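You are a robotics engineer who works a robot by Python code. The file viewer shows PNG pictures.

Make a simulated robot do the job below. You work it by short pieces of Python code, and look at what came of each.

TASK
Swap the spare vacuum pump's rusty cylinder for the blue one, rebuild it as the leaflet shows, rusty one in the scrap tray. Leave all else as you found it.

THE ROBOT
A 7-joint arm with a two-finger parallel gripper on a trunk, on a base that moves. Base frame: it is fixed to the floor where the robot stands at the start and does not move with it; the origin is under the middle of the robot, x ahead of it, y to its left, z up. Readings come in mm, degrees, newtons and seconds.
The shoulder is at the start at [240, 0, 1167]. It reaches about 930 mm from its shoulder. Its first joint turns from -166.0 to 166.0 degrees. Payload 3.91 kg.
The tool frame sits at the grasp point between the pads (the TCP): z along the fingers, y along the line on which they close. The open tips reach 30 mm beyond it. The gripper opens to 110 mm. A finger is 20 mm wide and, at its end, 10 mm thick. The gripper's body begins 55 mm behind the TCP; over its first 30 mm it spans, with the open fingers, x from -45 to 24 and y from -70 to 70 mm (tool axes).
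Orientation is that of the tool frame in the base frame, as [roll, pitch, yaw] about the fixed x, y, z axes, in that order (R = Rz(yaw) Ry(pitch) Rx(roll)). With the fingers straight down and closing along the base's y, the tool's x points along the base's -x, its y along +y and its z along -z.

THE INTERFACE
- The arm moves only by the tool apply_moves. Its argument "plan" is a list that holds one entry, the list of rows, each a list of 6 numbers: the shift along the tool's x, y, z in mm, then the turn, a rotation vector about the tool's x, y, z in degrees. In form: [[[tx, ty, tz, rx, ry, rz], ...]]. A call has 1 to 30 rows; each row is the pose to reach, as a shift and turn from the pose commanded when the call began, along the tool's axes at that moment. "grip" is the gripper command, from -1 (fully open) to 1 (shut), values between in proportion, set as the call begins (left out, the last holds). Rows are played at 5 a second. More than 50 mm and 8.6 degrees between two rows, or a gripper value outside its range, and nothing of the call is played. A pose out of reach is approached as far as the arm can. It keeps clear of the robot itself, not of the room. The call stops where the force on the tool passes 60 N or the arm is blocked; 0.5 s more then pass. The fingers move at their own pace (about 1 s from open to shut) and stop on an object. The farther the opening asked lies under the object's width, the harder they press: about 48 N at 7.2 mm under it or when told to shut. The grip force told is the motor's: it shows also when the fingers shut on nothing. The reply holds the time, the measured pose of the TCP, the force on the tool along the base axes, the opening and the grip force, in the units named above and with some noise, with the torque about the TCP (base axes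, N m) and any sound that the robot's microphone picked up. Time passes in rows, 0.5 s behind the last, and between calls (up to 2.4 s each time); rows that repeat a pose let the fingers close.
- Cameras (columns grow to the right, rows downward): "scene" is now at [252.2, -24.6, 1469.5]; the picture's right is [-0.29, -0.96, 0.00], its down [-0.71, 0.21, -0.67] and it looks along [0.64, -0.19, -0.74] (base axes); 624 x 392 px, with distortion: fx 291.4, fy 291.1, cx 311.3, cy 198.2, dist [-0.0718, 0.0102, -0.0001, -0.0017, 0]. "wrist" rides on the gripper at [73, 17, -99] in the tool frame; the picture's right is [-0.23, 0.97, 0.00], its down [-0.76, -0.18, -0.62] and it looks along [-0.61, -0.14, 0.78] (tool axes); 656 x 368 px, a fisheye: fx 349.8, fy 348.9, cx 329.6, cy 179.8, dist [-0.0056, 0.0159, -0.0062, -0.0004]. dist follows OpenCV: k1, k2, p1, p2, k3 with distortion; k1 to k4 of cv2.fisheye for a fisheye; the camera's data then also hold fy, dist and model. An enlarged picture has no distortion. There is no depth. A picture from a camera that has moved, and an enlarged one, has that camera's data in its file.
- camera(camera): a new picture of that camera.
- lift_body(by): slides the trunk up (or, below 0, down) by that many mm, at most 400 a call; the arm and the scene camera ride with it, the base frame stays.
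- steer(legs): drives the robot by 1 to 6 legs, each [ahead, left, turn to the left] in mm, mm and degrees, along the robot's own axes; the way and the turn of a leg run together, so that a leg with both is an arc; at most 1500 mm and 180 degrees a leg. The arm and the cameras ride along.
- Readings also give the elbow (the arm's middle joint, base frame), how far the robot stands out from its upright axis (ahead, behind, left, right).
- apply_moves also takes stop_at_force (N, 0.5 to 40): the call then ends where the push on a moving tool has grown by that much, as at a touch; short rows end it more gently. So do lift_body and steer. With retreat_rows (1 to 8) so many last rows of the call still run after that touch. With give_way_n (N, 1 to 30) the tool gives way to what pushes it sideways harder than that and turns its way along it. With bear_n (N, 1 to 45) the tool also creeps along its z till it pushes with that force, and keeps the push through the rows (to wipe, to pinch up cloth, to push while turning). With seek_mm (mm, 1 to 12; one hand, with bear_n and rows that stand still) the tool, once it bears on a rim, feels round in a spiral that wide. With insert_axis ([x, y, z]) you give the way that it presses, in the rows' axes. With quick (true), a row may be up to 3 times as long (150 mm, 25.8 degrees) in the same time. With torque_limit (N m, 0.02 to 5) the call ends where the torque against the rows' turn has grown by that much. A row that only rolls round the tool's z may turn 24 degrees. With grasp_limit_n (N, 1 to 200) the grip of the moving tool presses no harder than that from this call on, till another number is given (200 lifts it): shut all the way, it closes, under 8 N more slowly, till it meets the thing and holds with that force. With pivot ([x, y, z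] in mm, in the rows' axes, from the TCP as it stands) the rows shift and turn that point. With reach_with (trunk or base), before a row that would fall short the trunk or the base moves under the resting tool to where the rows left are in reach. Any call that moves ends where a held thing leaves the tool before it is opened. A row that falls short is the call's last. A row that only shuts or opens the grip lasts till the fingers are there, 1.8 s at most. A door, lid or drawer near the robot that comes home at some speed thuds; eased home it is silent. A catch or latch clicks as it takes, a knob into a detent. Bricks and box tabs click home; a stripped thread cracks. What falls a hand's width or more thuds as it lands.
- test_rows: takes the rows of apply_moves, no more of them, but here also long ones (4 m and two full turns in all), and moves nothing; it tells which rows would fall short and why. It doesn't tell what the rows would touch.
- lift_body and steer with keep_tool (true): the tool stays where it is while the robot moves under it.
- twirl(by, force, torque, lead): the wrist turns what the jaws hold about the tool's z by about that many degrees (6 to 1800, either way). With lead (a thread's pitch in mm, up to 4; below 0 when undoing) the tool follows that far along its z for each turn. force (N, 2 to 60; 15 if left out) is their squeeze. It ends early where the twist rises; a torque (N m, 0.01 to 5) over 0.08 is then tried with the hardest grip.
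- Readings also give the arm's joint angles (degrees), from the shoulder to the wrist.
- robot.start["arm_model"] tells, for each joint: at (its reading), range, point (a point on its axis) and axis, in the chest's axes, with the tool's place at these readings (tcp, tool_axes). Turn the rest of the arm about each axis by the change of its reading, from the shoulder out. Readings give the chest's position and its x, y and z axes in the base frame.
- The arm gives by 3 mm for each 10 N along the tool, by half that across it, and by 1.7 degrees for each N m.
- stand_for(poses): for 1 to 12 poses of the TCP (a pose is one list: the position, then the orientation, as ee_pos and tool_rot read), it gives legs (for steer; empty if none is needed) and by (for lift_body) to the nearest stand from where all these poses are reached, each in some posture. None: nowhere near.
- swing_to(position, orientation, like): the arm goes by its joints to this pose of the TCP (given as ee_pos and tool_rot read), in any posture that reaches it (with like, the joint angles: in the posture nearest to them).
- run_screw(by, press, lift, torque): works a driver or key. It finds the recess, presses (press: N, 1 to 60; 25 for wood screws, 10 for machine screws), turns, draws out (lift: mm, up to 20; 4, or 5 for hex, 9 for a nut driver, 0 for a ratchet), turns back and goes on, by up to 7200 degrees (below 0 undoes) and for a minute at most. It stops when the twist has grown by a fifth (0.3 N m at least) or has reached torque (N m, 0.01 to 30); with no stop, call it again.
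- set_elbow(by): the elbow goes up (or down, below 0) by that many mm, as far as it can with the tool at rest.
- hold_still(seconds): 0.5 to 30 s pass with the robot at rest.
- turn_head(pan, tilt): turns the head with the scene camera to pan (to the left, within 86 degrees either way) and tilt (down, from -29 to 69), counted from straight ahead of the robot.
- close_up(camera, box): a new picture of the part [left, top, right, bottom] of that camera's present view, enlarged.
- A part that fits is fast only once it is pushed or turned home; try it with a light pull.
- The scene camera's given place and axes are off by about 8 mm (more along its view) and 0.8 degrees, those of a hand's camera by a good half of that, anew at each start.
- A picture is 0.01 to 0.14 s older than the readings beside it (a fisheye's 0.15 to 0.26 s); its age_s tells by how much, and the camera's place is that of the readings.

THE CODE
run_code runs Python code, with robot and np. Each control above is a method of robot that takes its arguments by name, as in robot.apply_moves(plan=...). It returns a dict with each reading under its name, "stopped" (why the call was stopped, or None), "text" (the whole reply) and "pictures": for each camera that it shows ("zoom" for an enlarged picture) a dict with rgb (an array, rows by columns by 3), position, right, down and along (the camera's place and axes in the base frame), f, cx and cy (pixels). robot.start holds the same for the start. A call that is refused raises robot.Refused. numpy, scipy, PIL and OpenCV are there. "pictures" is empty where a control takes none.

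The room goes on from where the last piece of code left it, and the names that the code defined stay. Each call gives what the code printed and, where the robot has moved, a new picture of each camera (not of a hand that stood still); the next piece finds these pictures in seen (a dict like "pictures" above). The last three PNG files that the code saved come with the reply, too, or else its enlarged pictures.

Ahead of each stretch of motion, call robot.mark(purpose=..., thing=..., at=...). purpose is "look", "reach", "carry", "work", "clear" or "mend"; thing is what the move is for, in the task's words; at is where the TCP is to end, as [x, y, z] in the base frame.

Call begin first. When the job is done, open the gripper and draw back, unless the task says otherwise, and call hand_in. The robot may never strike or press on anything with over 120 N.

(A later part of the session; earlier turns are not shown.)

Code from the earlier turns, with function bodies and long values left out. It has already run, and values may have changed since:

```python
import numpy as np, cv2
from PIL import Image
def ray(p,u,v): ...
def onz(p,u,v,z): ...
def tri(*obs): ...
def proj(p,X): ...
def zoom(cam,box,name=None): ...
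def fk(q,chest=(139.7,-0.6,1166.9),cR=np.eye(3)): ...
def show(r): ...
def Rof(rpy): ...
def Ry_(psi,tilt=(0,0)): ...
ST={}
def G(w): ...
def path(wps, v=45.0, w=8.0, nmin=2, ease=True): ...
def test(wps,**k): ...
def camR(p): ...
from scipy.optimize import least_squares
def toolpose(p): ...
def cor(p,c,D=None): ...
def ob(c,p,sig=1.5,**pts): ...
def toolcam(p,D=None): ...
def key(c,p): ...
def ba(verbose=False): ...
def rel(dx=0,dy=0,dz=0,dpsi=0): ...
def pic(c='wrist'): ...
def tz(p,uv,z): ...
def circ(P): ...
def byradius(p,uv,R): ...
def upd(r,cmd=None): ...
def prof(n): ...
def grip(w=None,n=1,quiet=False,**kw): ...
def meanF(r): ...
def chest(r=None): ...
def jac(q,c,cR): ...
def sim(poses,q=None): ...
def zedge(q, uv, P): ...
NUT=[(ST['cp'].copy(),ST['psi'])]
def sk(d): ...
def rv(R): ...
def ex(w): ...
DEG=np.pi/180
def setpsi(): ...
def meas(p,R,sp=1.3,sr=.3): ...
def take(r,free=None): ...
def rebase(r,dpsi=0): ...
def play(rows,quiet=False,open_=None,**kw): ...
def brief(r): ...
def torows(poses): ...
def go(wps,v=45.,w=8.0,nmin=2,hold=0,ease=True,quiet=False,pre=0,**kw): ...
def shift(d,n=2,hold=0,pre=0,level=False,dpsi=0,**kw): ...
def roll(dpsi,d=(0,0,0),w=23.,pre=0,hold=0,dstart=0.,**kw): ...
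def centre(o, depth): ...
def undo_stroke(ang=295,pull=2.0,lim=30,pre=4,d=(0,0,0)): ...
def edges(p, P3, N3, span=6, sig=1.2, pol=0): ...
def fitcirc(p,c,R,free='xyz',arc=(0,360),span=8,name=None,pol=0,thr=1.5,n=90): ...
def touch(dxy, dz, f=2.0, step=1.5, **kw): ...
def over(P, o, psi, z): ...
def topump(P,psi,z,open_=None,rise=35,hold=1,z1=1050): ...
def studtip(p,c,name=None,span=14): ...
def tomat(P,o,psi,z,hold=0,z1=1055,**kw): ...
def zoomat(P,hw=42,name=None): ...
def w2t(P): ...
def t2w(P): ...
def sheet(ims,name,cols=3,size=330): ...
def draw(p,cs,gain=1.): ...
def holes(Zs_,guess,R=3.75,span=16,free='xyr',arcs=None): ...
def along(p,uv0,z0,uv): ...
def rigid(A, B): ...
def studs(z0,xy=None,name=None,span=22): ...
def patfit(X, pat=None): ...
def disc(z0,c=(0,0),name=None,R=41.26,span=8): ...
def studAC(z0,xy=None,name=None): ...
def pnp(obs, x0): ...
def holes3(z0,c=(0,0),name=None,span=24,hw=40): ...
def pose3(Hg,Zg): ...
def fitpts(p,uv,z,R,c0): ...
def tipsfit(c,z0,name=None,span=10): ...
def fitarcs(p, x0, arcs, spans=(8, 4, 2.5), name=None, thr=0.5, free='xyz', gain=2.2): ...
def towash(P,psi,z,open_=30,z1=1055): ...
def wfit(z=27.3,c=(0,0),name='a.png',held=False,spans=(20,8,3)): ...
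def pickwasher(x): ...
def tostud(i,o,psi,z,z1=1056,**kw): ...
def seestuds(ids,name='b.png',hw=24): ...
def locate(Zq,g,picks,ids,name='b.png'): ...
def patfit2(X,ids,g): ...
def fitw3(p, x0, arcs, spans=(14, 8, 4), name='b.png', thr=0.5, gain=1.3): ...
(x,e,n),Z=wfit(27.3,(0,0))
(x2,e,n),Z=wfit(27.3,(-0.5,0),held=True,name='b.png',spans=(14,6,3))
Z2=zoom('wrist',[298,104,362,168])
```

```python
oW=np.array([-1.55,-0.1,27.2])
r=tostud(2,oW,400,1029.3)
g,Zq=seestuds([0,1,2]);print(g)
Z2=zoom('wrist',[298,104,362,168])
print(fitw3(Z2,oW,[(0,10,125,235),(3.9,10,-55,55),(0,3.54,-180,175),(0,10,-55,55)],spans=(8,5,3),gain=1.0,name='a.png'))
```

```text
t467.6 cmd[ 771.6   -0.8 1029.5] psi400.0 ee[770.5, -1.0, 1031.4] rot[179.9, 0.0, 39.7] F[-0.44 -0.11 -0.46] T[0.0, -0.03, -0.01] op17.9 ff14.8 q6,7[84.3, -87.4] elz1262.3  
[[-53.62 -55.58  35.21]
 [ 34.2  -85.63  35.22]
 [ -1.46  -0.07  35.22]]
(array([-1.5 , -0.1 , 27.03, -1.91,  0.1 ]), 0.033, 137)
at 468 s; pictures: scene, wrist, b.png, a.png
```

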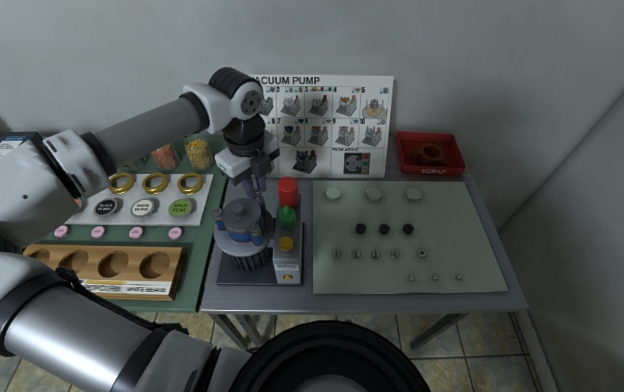

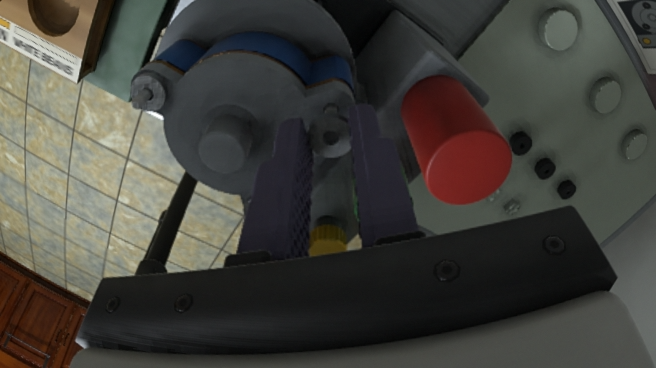

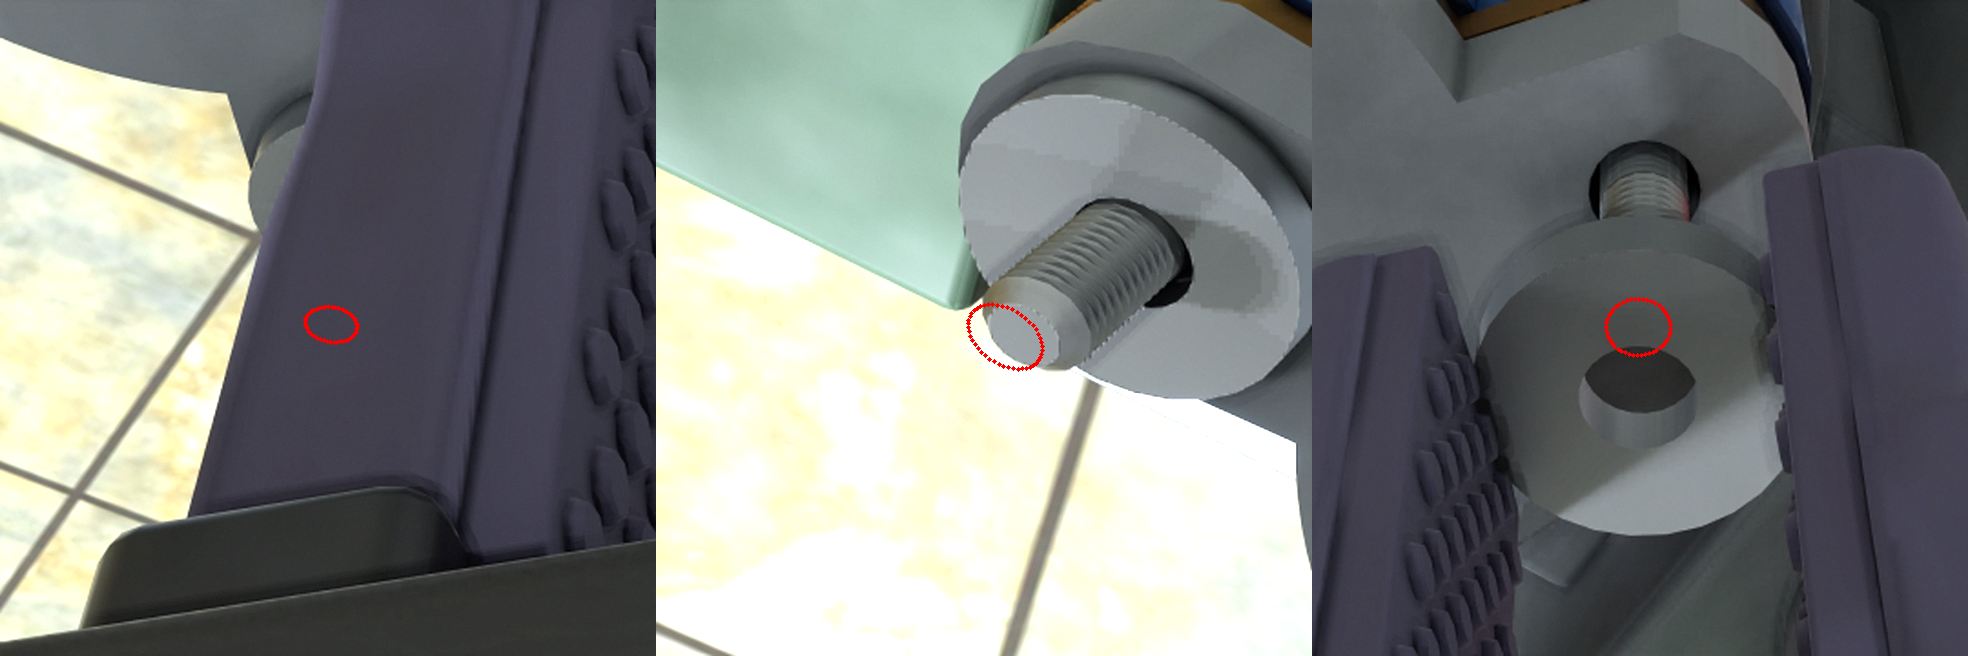

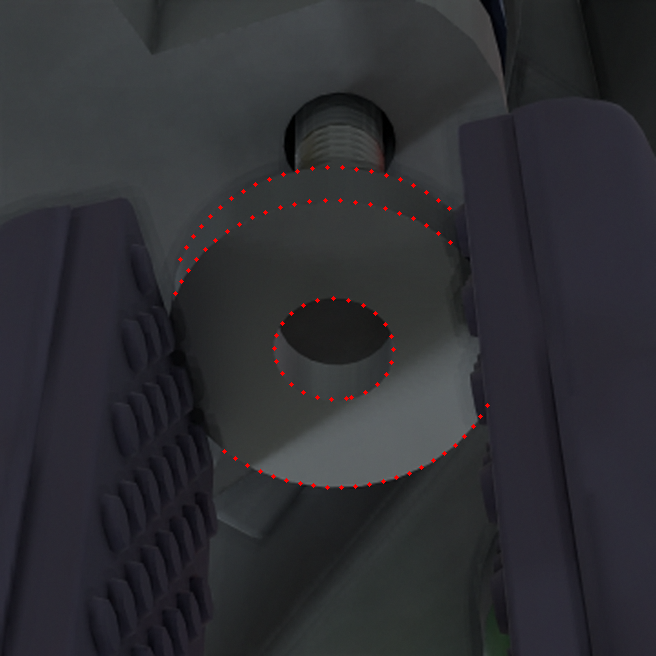

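```python
for z in (35.2,36,37):
    b=fitcirc(Zq[1],tz(Zq[1],[(367,334)],z)[0],2.0,free='xy',span=5,arc=(0,356),thr=.4)[0]
    d=b[:3]-g[1]
    hole=tz(Z2,[(284,143),(300,108),(340,92),(380,108),(396,140)],z+16.5);c,rr,e=circ(hole)
    sh=tz(Z2,[(296,165),(384,165)],z+11)
    print(z,'from B',g[2]+d,'hole',c,rr,'shank',sh.mean(0))
Zc=zoom('wrist',[315,105,345,135]);Image.fromarray(np.clip(Zc['rgb']*2.5,0,255).astype(np.uint8)).save('a.png')
```

```text
35.2 from B [-1.59  1.08 35.2 ] hole [-0.82  0.63] 3.7573003014269757 shank [ 0.46  0.89 46.2 ]
36 from B [-1.83  0.46 36.  ] hole [-1.22  0.55] 3.7774438648873967 shank [ 0.05  0.8  47.  ]
37 from B [-2.12 -0.31 37.  ] hole [-1.72  0.44] 3.8026233192129153 shank [-0.46  0.69 48.  ]
at 468 s; pictures: a.png
```

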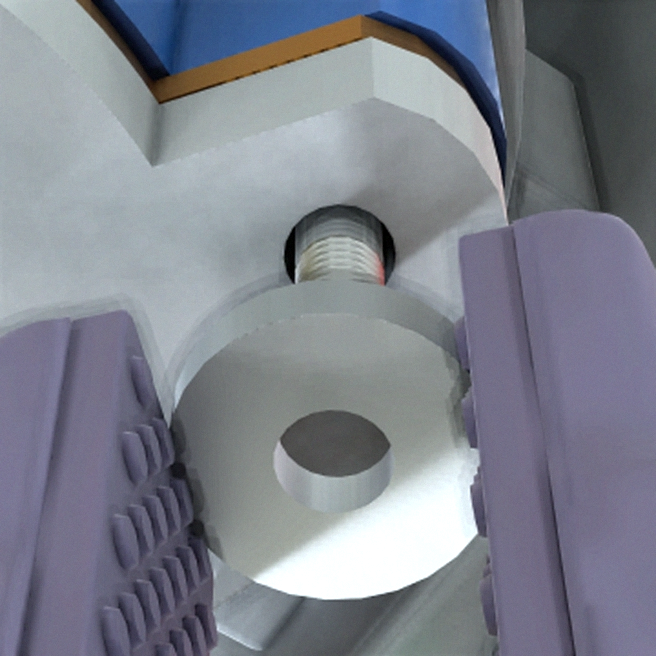

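```python
r=touch((0.0,0.35),14.0,f=5.,step=2.0)
Z2=zoom('wrist',[298,104,362,168],'b.png')
print(fitw3(Z2,oW,[(0,10,125,235),(3.9,10,-55,55),(0,10,-55,55)],spans=(8,5,3),gain=2.0,name='a.png'))
```

```text
t469.3 cmd[ 771.8   -1.1 1015.6] psi400.0 ee[771.4, -2.5, 1016.3] rot[-179.9, 0.0, 39.7] F[ 0.   0.4 -0.4] T[-0.03, 0.0, -0.01] op17.9 ff14.7 q6,7[83.2, -87.7] elz1257.2  
(array([-1.42, -0.07, 26.86, -1.96,  0.44]), 0.016, 101)
at 469 s; pictures: scene, wrist, b.png, a.png
```

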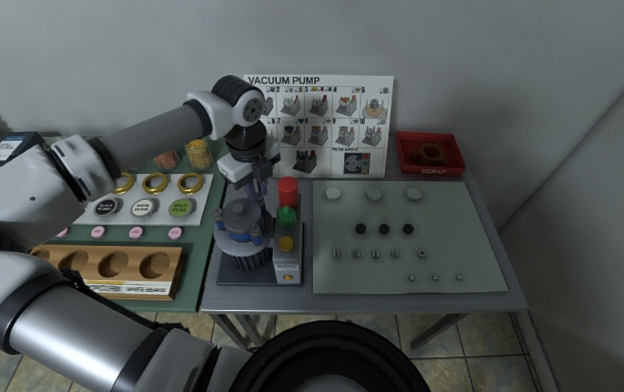

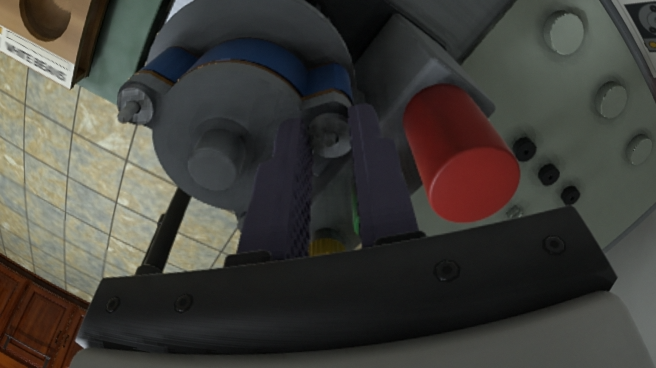

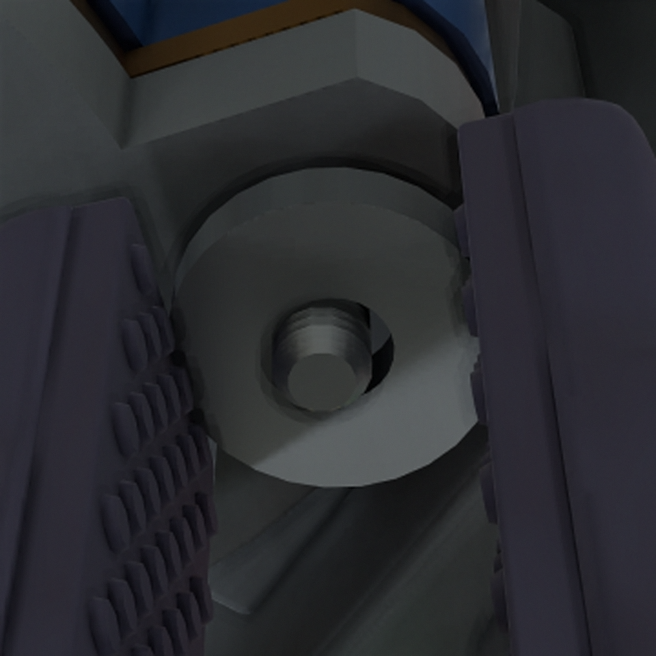

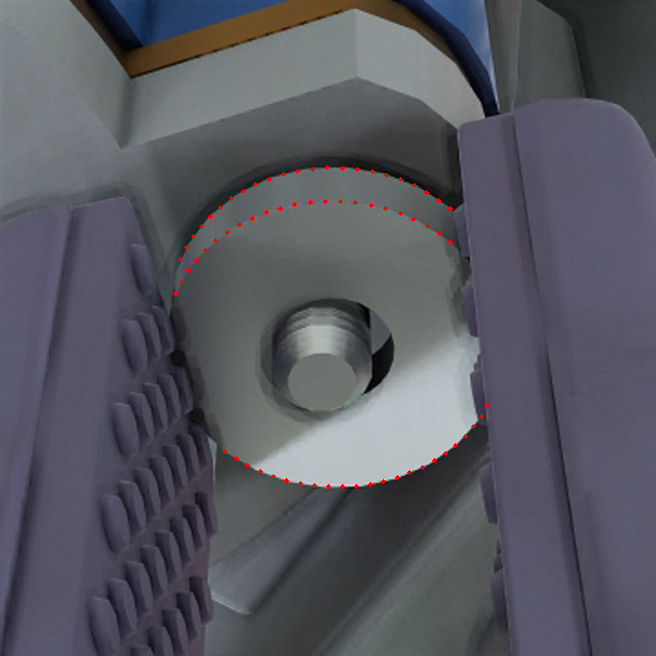

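```python
g,Zq=seestuds([1]);print(g)
for z in (21.5,22.5,23.5): print(tz(Z2,[(322,382)],z)[0])
print(fitcirc(Z2,tz(Z2,[(322,382)],22.5)[0],2.0,free='xyz',span=4,arc=(0,356),thr=.3))
```

```text
[[-53.55 -55.95  21.28]
 [ 34.26 -86.    21.29]
 [ -1.39  -0.44  21.29]]
[-0.12 -0.48 21.5 ]
[-0.74 -0.63 22.5 ]
[-1.36 -0.77 23.5 ]
(array([-1.18, -0.76, 23.22,  2.  ]), 0.019, 86)
at 469 s; pictures: b.png
```

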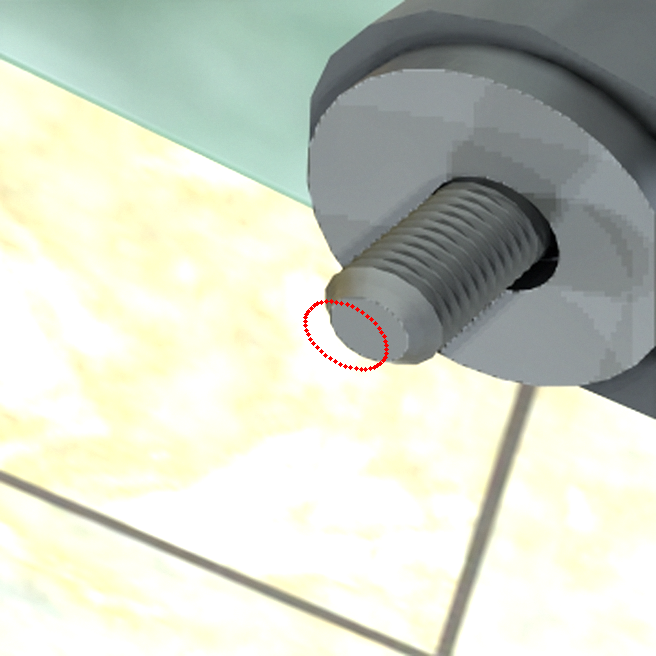

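```python
r=touch((0.1,-0.45),10.0,f=6.,step=2.0)
Z=zoom('wrist',[275,70,385,180],'b.png');Z2=zoom('wrist',[298,104,362,168])
print(fitw3(Z2,oW,[(0,10,125,235),(3.9,10,-55,55),(0,10,-55,55)],spans=(8,5,3),gain=2.0,name='a.png'))
```

```text
t470.6 cmd[ 771.6   -0.7 1005.6] psi400.0 ee[770.9, -1.5, 1009.2] rot[-179.9, -0.1, 39.7] F[-0.2  0.7  5.7] T[0.02, 0.06, -0.02] op17.9 ff14.4 q6,7[82.5, -87.9] elz1254.5  
(array([-1.64, -0.09, 27.2 , -1.71,  0.01]), 0.028, 96)
at 471 s; pictures: scene, wrist, b.png, a.png
```

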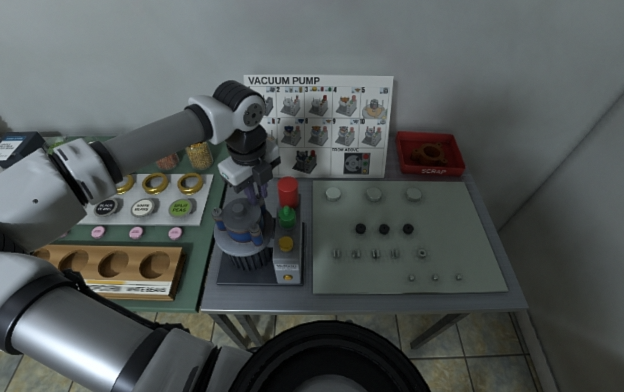

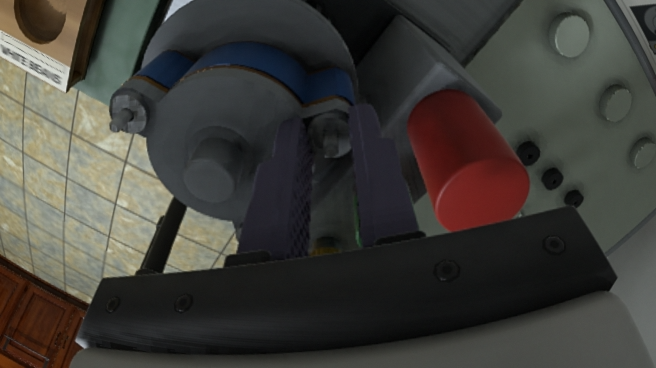

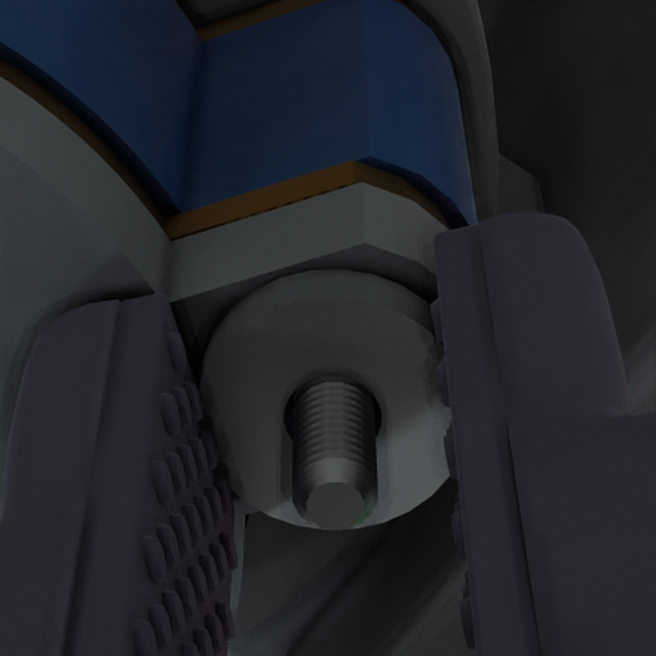

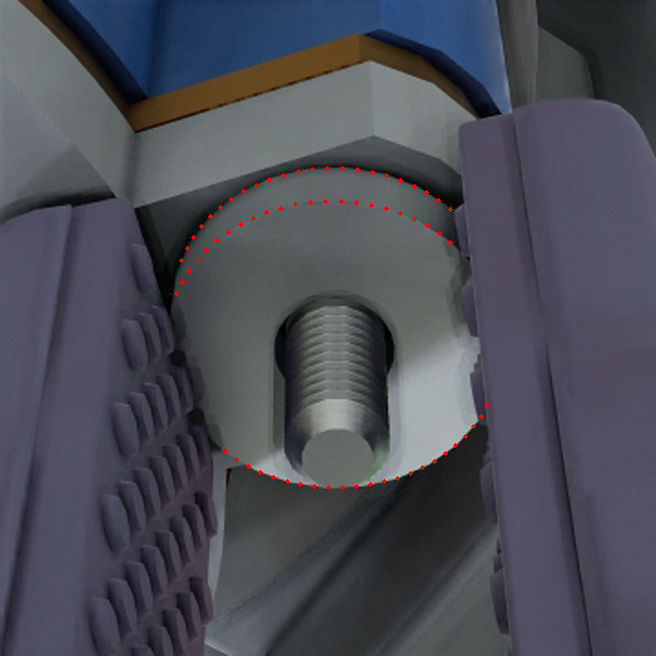

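```python
robot.mark(purpose='clear',thing='third washer',at=[771.6,-0.7,1030])
r=play([[0,0,-1.5,0,0,0]]*3,open_=30)
Z=zoom('wrist',[275,70,385,180]);Image.fromarray(np.clip(Z['rgb']*2.,0,255).astype(np.uint8)).save('a.png')
print(NUT)
```

```text
t471.3 cmd[ 771.6   -0.7 1007.1] psi400.0 ee[770.8, -1.5, 1009.2] rot[-180.0, 0.0, 40.0] F[ 0.07 -0.23  3.  ] T[0.04, 0.05, -0.02] op29.9 ff0.1 q6,7[82.6, -88.2] elz1256.1  
[(array([ 765.7, -253.2,  843.6]), np.float64(333.2)), (array([ 757.17, -314.99,  842.86]), np.float64(338.0396846351948)), (array([ 749.08, -380.26,  841.54]), np.float64(350.0223353527196))]
at 471 s; pictures: scene, wrist, a.png
```

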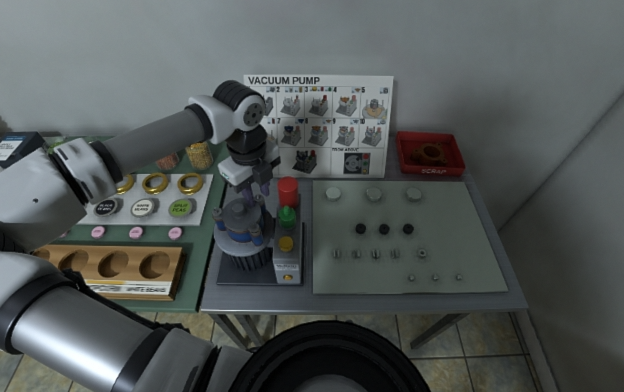

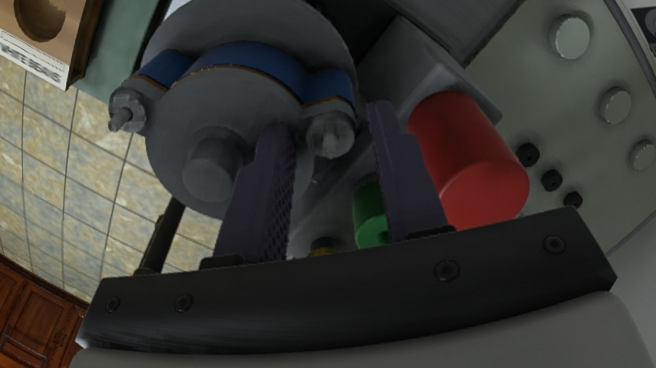

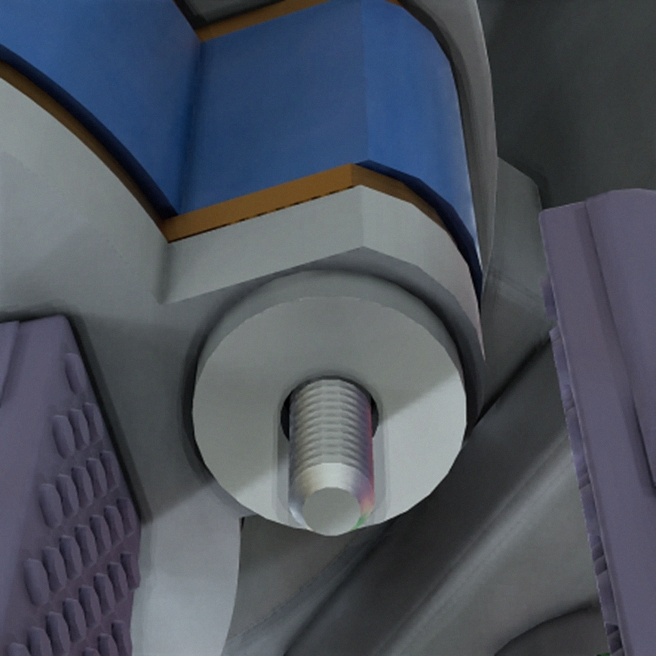

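```python
robot.mark(purpose='reach',thing='first thumb nut',at=[765.5,-252,842.5])
c=ST['cp'];p0=ST['psi'];psi=363;f=lambda a:p0+(psi-p0)*a;T=(765.5,-252.0,843.0,psi)
r=go([(c[0],c[1],c[2]+22,p0),(c[0],c[1]-10,1055,f(.05)),(c[0],-140,1055,f(.5)),(T[0],T[1]+20,950,f(.9)),(T[0],T[1],T[2]+30,psi),T],hold=2,open_=42)
Zn=zoom('wrist',[255,70,425,240]);Image.fromarray(np.clip(Zn['rgb']*2.5,0,255).astype(np.uint8)).save('a.png')
```

```text
t474.4 cmd[ 765.5 -252.   843. ] psi363.0 ee[766.0, -251.8, 843.1] rot[179.9, 0.0, 2.9] F[ 0.36 -0.15 -0.18] T[0.0, -0.02, -0.02] op41.9 ff0.1 q6,7[71.5, -84.9] elz1163.3
at 474 s; pictures: scene, wrist, a.png
```

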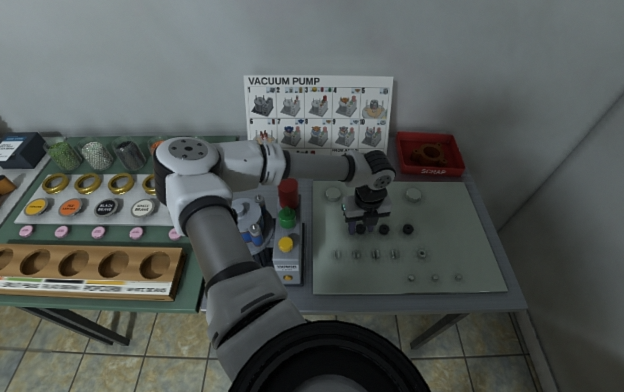

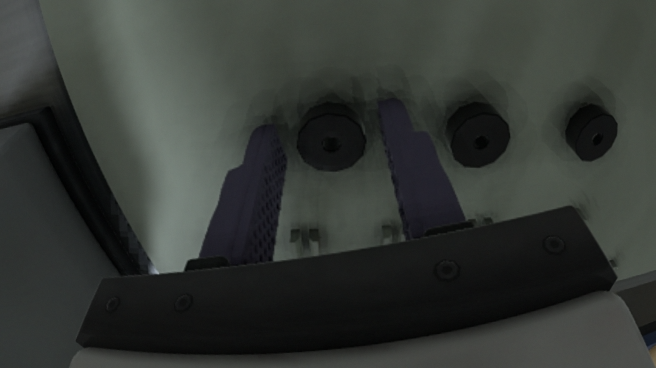

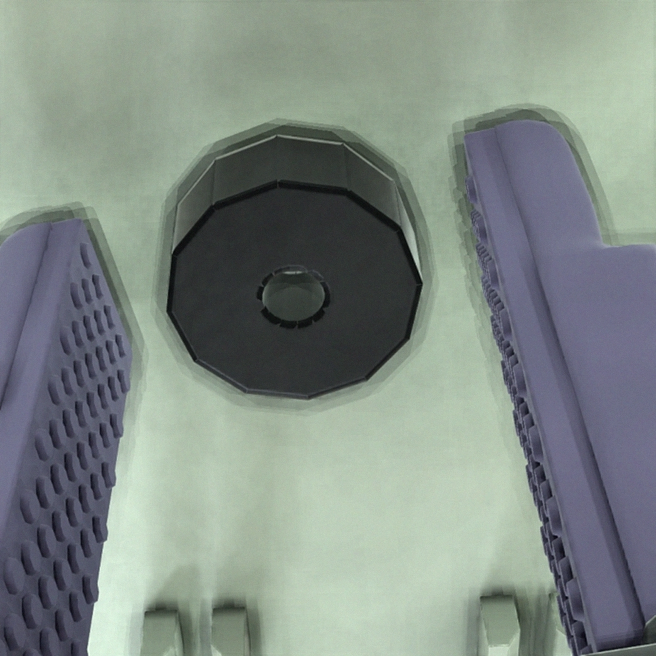

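```python
uv=[(172,256),(167,310),(192,361),(244,393),(310,399),(369,380),(409,337),(423,283)]
c,e=byradius(Zn,uv,13.95);print(c,e)
P=tz(Zn,uv,c[2]);a=np.degrees(np.arctan2(P[:,1]-c[1],P[:,0]-c[0]));print(a,a%30)
print(tz(Zn,[(293,297)],c[2]))
```

```text
[ 0.28  0.6  19.26] 0.09549915435862567
[ -54.41  -83.06 -113.16 -143.37 -175.17  154.81  124.56   95.02] [5.59 6.94 6.84 6.63 4.83 4.81 4.56 5.02]
[[ 0.47  0.61 19.26]]
at 474 s; pictures: none, as the robot has not moved
```

```python
rows=[[0.1,0.2,0.7,0,0,-5.5],[0.15,0.35,1.2,0,0,-9.5]]
r=play(rows+[rows[-1]]*5,grip=1.0,grasp_limit_n=30)
robot.mark(purpose='carry',thing='first thumb nut',at=[694.8,7.3,1019.5])
r=shift((0,0,10),n=3,hold=2)
Zn=zoom('wrist',[255,70,425,240]);Image.fromarray(np.clip(Zn['rgb']*2.5,0,255).astype(np.uint8)).save('a.png')
```

```text
t475.8 cmd[ 765.6 -252.3  841.7] psi372.5 ee[764.5, -252.9, 841.9] rot[179.9, 0.0, 12.6] F[-0.11 -0.24  0.09] T[-0.02, -0.01, 0.02] op25.8 ff26.4 q6,7[71.8, -94.6] elz1163.6  
t476.9 cmd[ 765.6 -252.3  851.8] psi372.5 ee[764.5, -252.6, 852.9] rot[179.9, 0.0, 12.6] F[-0.05 -0.37  0.29] T[0.02, -0.02, -0.02] op25.8 ff26.3 q6,7[72.5, -94.5] elz1167.0
at 477 s; pictures: scene, wrist, a.png
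```

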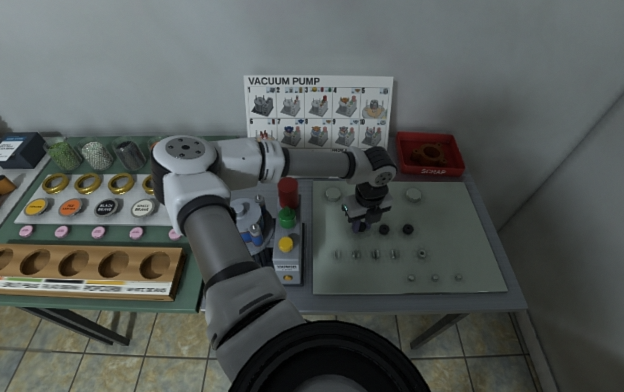

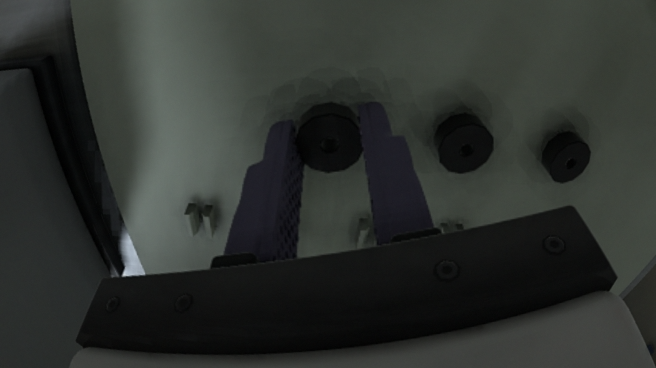

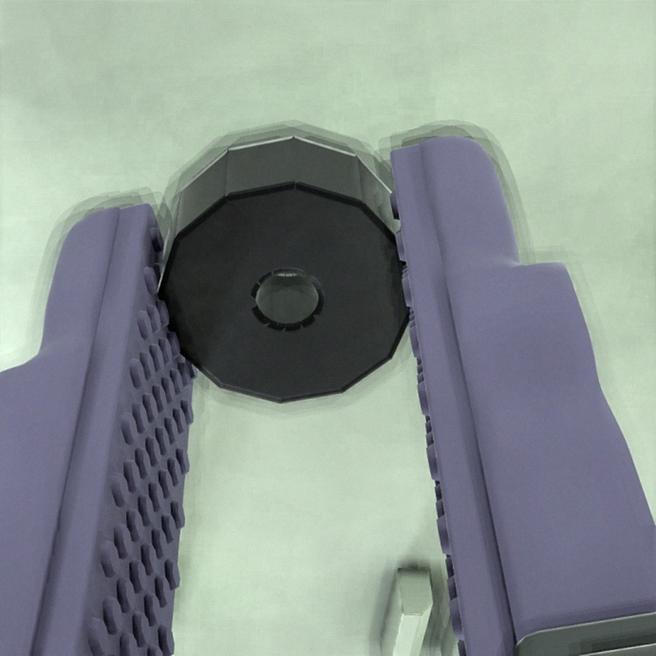

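```python
uv=[(178,231),(226,192),(295,182),(359,199),(219,389),(281,403),(343,391),(391,355)]
oN,e=byradius(Zn,uv,13.95);print(oN,e,tz(Zn,[(287,300)],oN[2]))
# nut bottom is ~17 below its top: hover 4 mm above the stud tip
zH=994.3+4+17+oN[2];print(zH)
r=tostud(0,oN,460,zH,z1=1062)
g,Zq=seestuds([0,1,2]);print(g)
Zn=zoom('wrist',[255,70,425,240]);Image.fromarray(np.clip(Zn['rgb']*1.8,0,255).astype(np.uint8)).save('a.png')
```

```text
[ 1.62 -0.04 17.34] 0.12248491316894645 [[ 1.46  0.16 17.34]]
1032.6385818253693
t480.4 cmd[ 695.1    5.8 1032.5] psi460.0 ee[694.1, 7.2, 1031.7] rot[179.9, -0.1, 100.0] F[-0.08 -0.16 -0.68] T[0.0, -0.01, 0.03] op25.8 ff26.8 q6,7[80.4, -149.6] elz1285.9  
[[  1.53   0.03  38.25]
 [ 71.45  61.07  38.25]
 [-20.47  72.95  38.25]]
at 480 s; pictures: scene, wrist, b.png, a.png
```

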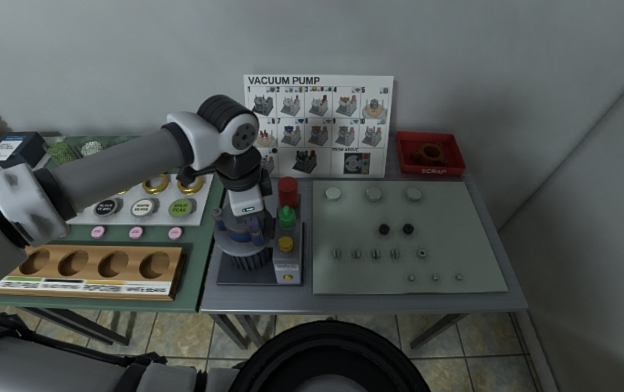

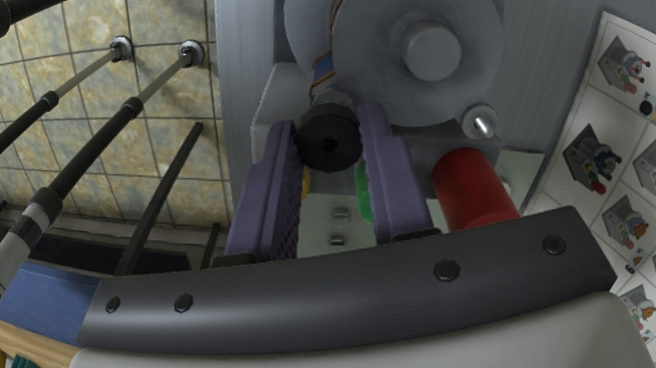

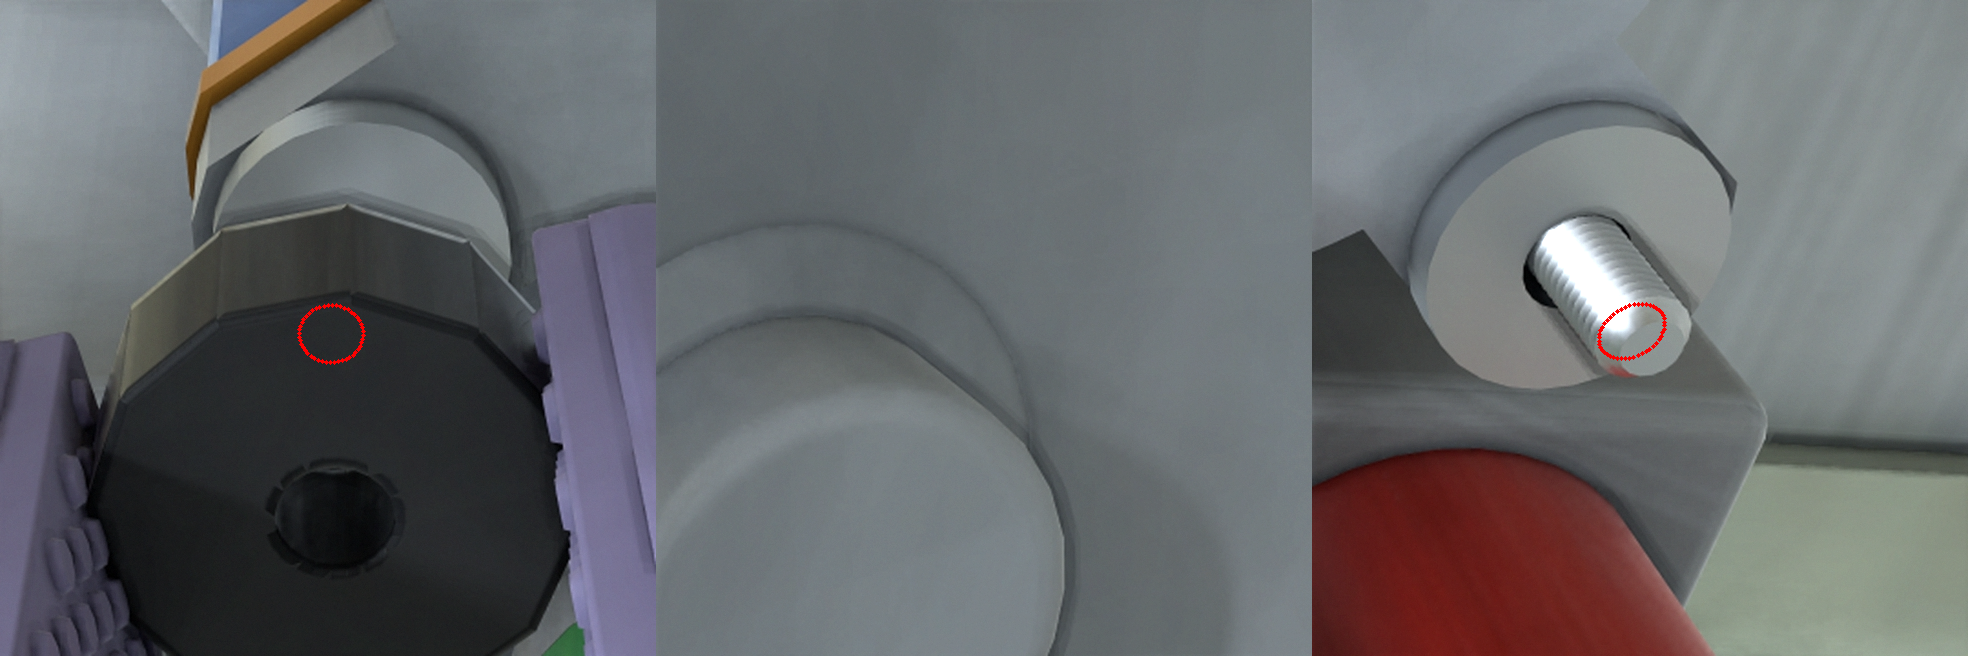

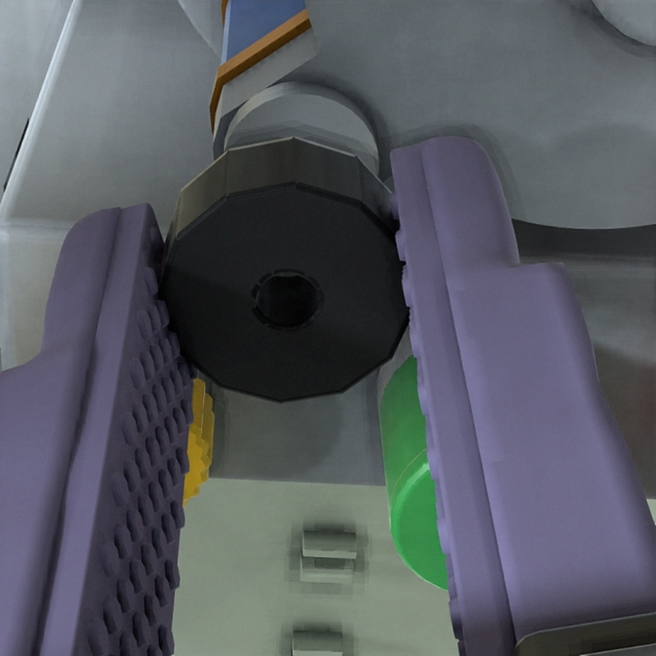

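```python
for z in (36.5,37.5,38.5):
    b=fitcirc(Zq[2],tz(Zq[2],[(337,349)],z)[0],2.0,free='xy',span=4,arc=(0,356),thr=.3)[0];d=b[:3]-g[2]
    w0=fitpts(Zq[0],[(223,205),(245,168),(300,129),(355,121),(420,134),(470,167),(505,225)],z+12.45,10,g[0])
    w=fitcirc(Zq[0],w0[:3],10,free='xy',span=3,arc=(-65,75),thr=.3)
    print(z,'A from C',g[0]+d,'washer A',w0,w)
Image.fromarray(draw(Zq[0],[w[0]],1.4)).save('a.png');Image.fromarray(draw(Zq[2],[b],1.)).save('b.png')
```

```text
36.5 A from C [ 1.17  0.63 36.49] washer A [ 0.39  1.64 48.95 10.  ] (array([ 0.26,  1.77, 48.95, 10.  ]), 0.03, 86)
37.5 A from C [ 0.46  1.06 37.49] washer A [-0.02  1.56 49.95 10.  ] (array([-0.17,  1.7 , 49.95, 10.  ]), 0.022, 89)
38.5 A from C [-0.26  1.48 38.49] washer A [-0.44  1.49 50.95 10.  ] (array([-0.59,  1.61, 50.95, 10.  ]), 0.018, 86)
at 480 s; pictures: a.png, b.png
```

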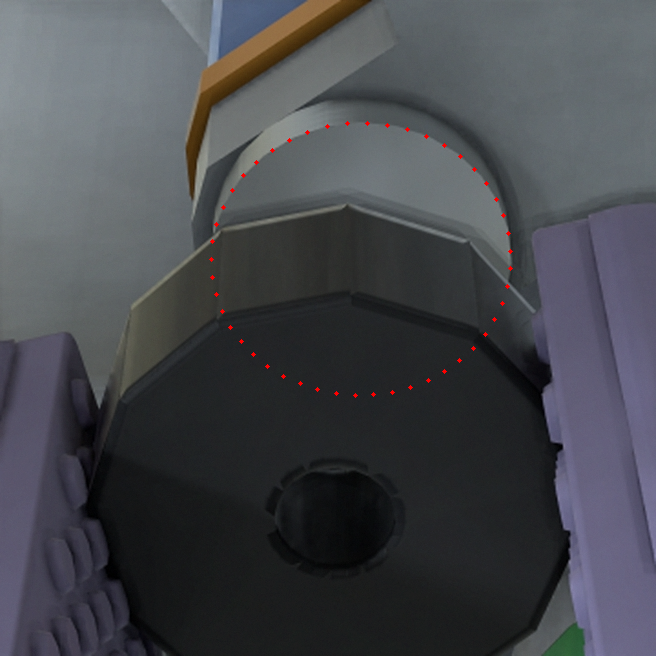

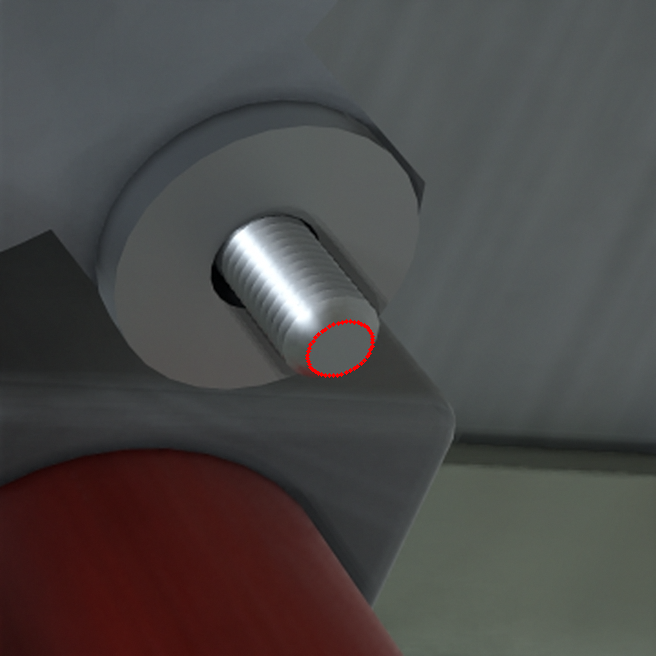

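```python
r=touch((-1.0,1.0),15.0,f=5.,step=2.0)
Zn=zoom('wrist',[255,70,425,240]);Image.fromarray(np.clip(Zn['rgb']*1.8,0,255).astype(np.uint8)).save('a.png')
g,Zq=seestuds([0,2]);print(g)
```

```text
t481.9 cmd[ 696.1    4.9 1028.8] psi460.0 ee[695.8, 3.2, 1030.2] rot[179.9, -0.2, 99.9] F[0.2 0.4 0.7] T[0.02, 0.02, 0.02] op25.1 ff28.5 q6,7[80.1, -150.0] elz1287.4 | STOP: stopped in row 5: the force on the tool changed by as much as was asked; the commanded pos 
[[  2.59  -0.84  34.48]
 [ 72.51  60.2   34.49]
 [-19.41  72.08  34.49]]
at 482 s; pictures: scene, wrist, a.png, b.png
```

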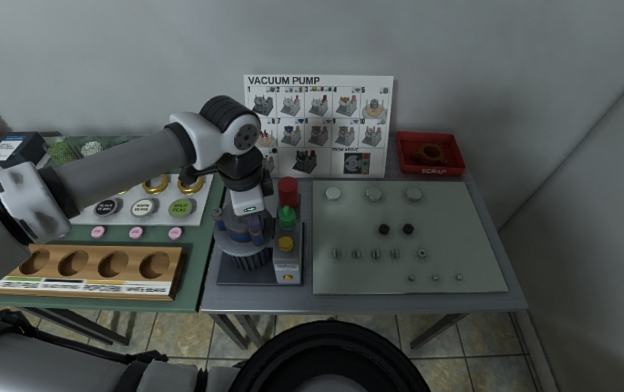

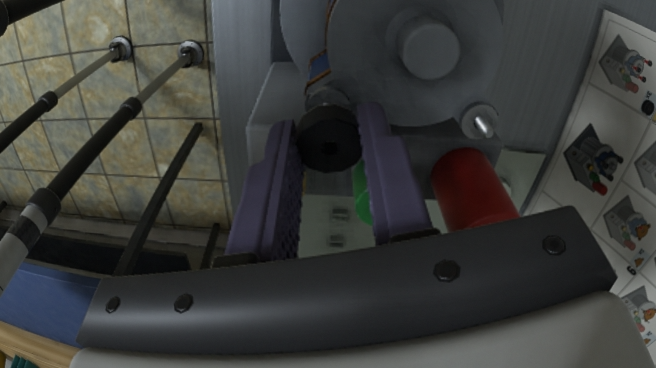

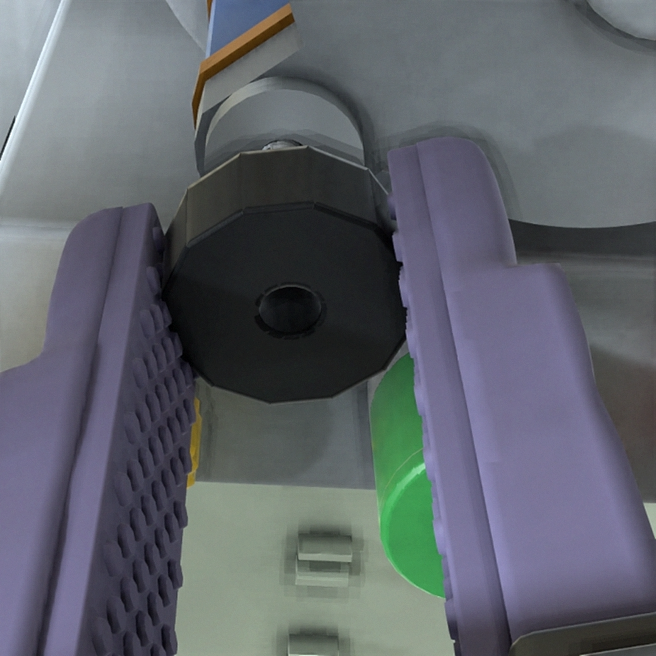

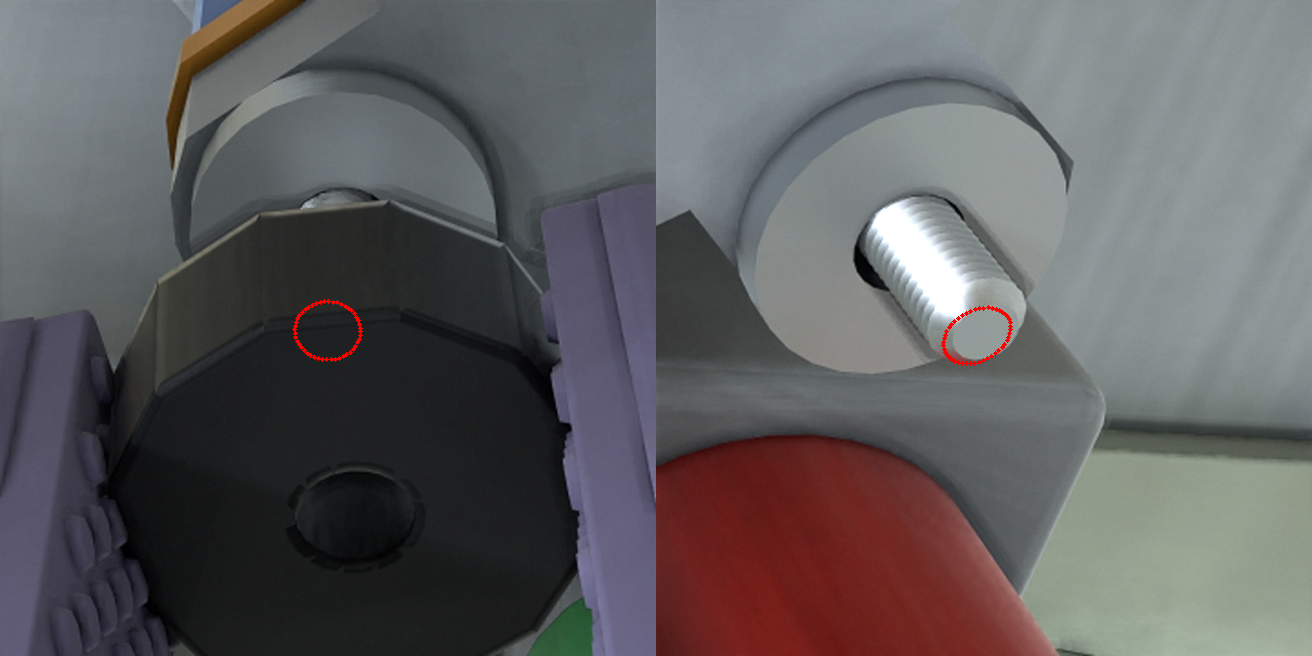

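```python
Zb=zoom('wrist',[288,96,372,180]);Image.fromarray(np.clip((Zb['rgb']/255.)**0.6*330,0,255).astype(np.uint8)).save('a.png')
for z in (33.5,34.5,35.5):
    b=fitcirc(Zq[1],tz(Zq[1],[(326,334)],z)[0],2.0,free='xy',span=4,arc=(0,356),thr=.3)[0];d=b[:3]-g[2]
    w0=fitpts(Zq[0],[(195,195),(225,143),(285,101),(345,91),(410,105),(460,140),(494,205)],z+12.45,10,g[0])
    w=fitcirc(Zq[0],w0[:3],10,free='xy',span=3,arc=(-75,75),thr=.3)
    print(z,'A from C',g[0]+d,'washer A',w0,w)
print(fitcirc(Zq[0],w[0][:3],10,free='xyz',span=3,arc=(-85,85),thr=.3))
```

```text
33.5 A from C [ 3.47 -0.74 33.49] washer A [ 2.67  0.2  45.95 10.  ] (array([ 2.62,  0.18, 45.95, 10.  ]), 0.032, 87)
34.5 A from C [ 2.76 -0.32 34.49] washer A [ 2.26  0.11 46.95 10.  ] (array([ 2.2 ,  0.08, 46.95, 10.  ]), 0.017, 87)
35.5 A from C [ 2.05  0.11 35.49] washer A [ 1.85  0.02 47.95 10.  ] (array([ 1.79, -0.03, 47.95, 10.  ]), 0.017, 86)
(array([ 2.04,  0.03, 47.35, 10.  ]), 0.016, 87)
at 482 s; pictures: a.png
```

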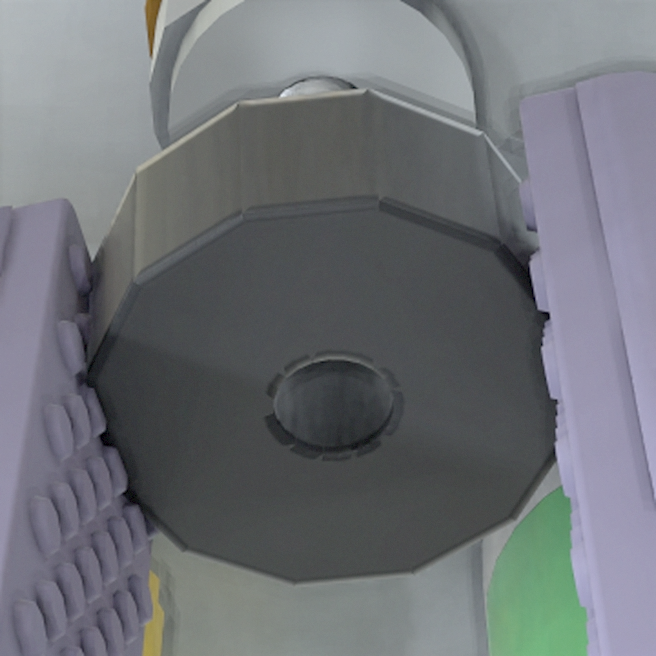

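```python
def nutpnp(p,top,bot,x0=(0,0,18,0,0,0),R=14.0,h=None):
    # top/bot: lists of (k,u,v); corner k at angle theta+30k
    q=toolcam(p)
    def pts(y):
        M=ex(np.array([y[3],y[4],0])*DEG);hh=y[6] if h is None else h
        f=lambda k,dz:y[:3]+M@np.array([R*np.cos((y[5]+30*k)*DEG),R*np.sin((y[5]+30*k)*DEG),dz])
        return np.array([f(k,0) for k,_,_ in top]+[f(k,hh) for k,_,_ in bot])
    uv=np.array([(u,v) for _,u,v in top+bot],float)
    so=least_squares(lambda y:(proj(q,pts(y))-uv).ravel(),np.array([*x0,10.]))
    y=so.x;return y,np.sqrt(np.mean(so.fun**2))
y,e=nutpnp(Zb,[(-1,135,276),(0,243,211),(1,379,199),(2,502,244),(-2,88,378),(8,186,551),(7,297,583),(6,414,573),(5,514,519)],[(-1,136,172),(0,241,101),(1,367,91),(2,483,131)]);print(y,e)
M=ex(np.array([y[3],y[4],0])*DEG)
for hh in (15,16,17,18): print(hh,y[:3]+M@[0,0,hh])
print(tz(Zb,[(334,405)],y[2]-0.3))
```

```text
[-0.87  0.06 18.86  1.06  5.42 -7.51 10.76] 1.5191734439630784
15 [ 0.55 -0.22 33.79]
16 [ 0.65 -0.24 34.79]
17 [ 0.74 -0.25 35.79]
18 [ 0.83 -0.27 36.78]
[[-0.72  0.07 18.56]]
at 482 s; pictures: none, as the robot has not moved
```

```python
robot.mark(purpose='mend',thing='first thumb nut',at=[695.7,7.1,1020])
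rows=[[1.0,-0.05,0,0,0,0],[1.6,-0.1,0.5,0,0,0],[1.7,-0.1,2,0,0,0],[1.9,-0.1,3.5,0,0,0],[2.2,-0.1,5,0,0,0],[2.4,-0.1,6.5,0,0,0],[2.5,-0.1,8,0,0,0],[2.5,-0.1,9.5,0,0,0]]
r=play(rows,stop_at_force=5.)
def nutpic(name='a.png',gain=330):
    Zb=zoom('wrist',[288,96,372,180]);Image.fromarray(np.clip((Zb['rgb']/255.)**0.6*gain,0,255).astype(np.uint8)).save(name);return Zb
Zb=nutpic();g,Zq=seestuds([0,2]);print(g)
```

```text
t483.9 cmd[ 695.6    7.4 1019.3] psi460.0 ee[695.6, 6.7, 1020.9] rot[179.9, 0.0, 99.9] F[ 0.2 -2.3  1.3] T[-0.13, 0.0, -0.05] op25.1 ff28.2 q6,7[79.4, -149.7] elz1287.6  
[[  0.09  -0.74  24.98]
 [ 70.01  60.3   24.99]
 [-21.91  72.18  24.99]]
at 484 s; pictures: scene, wrist, a.png, b.png
```

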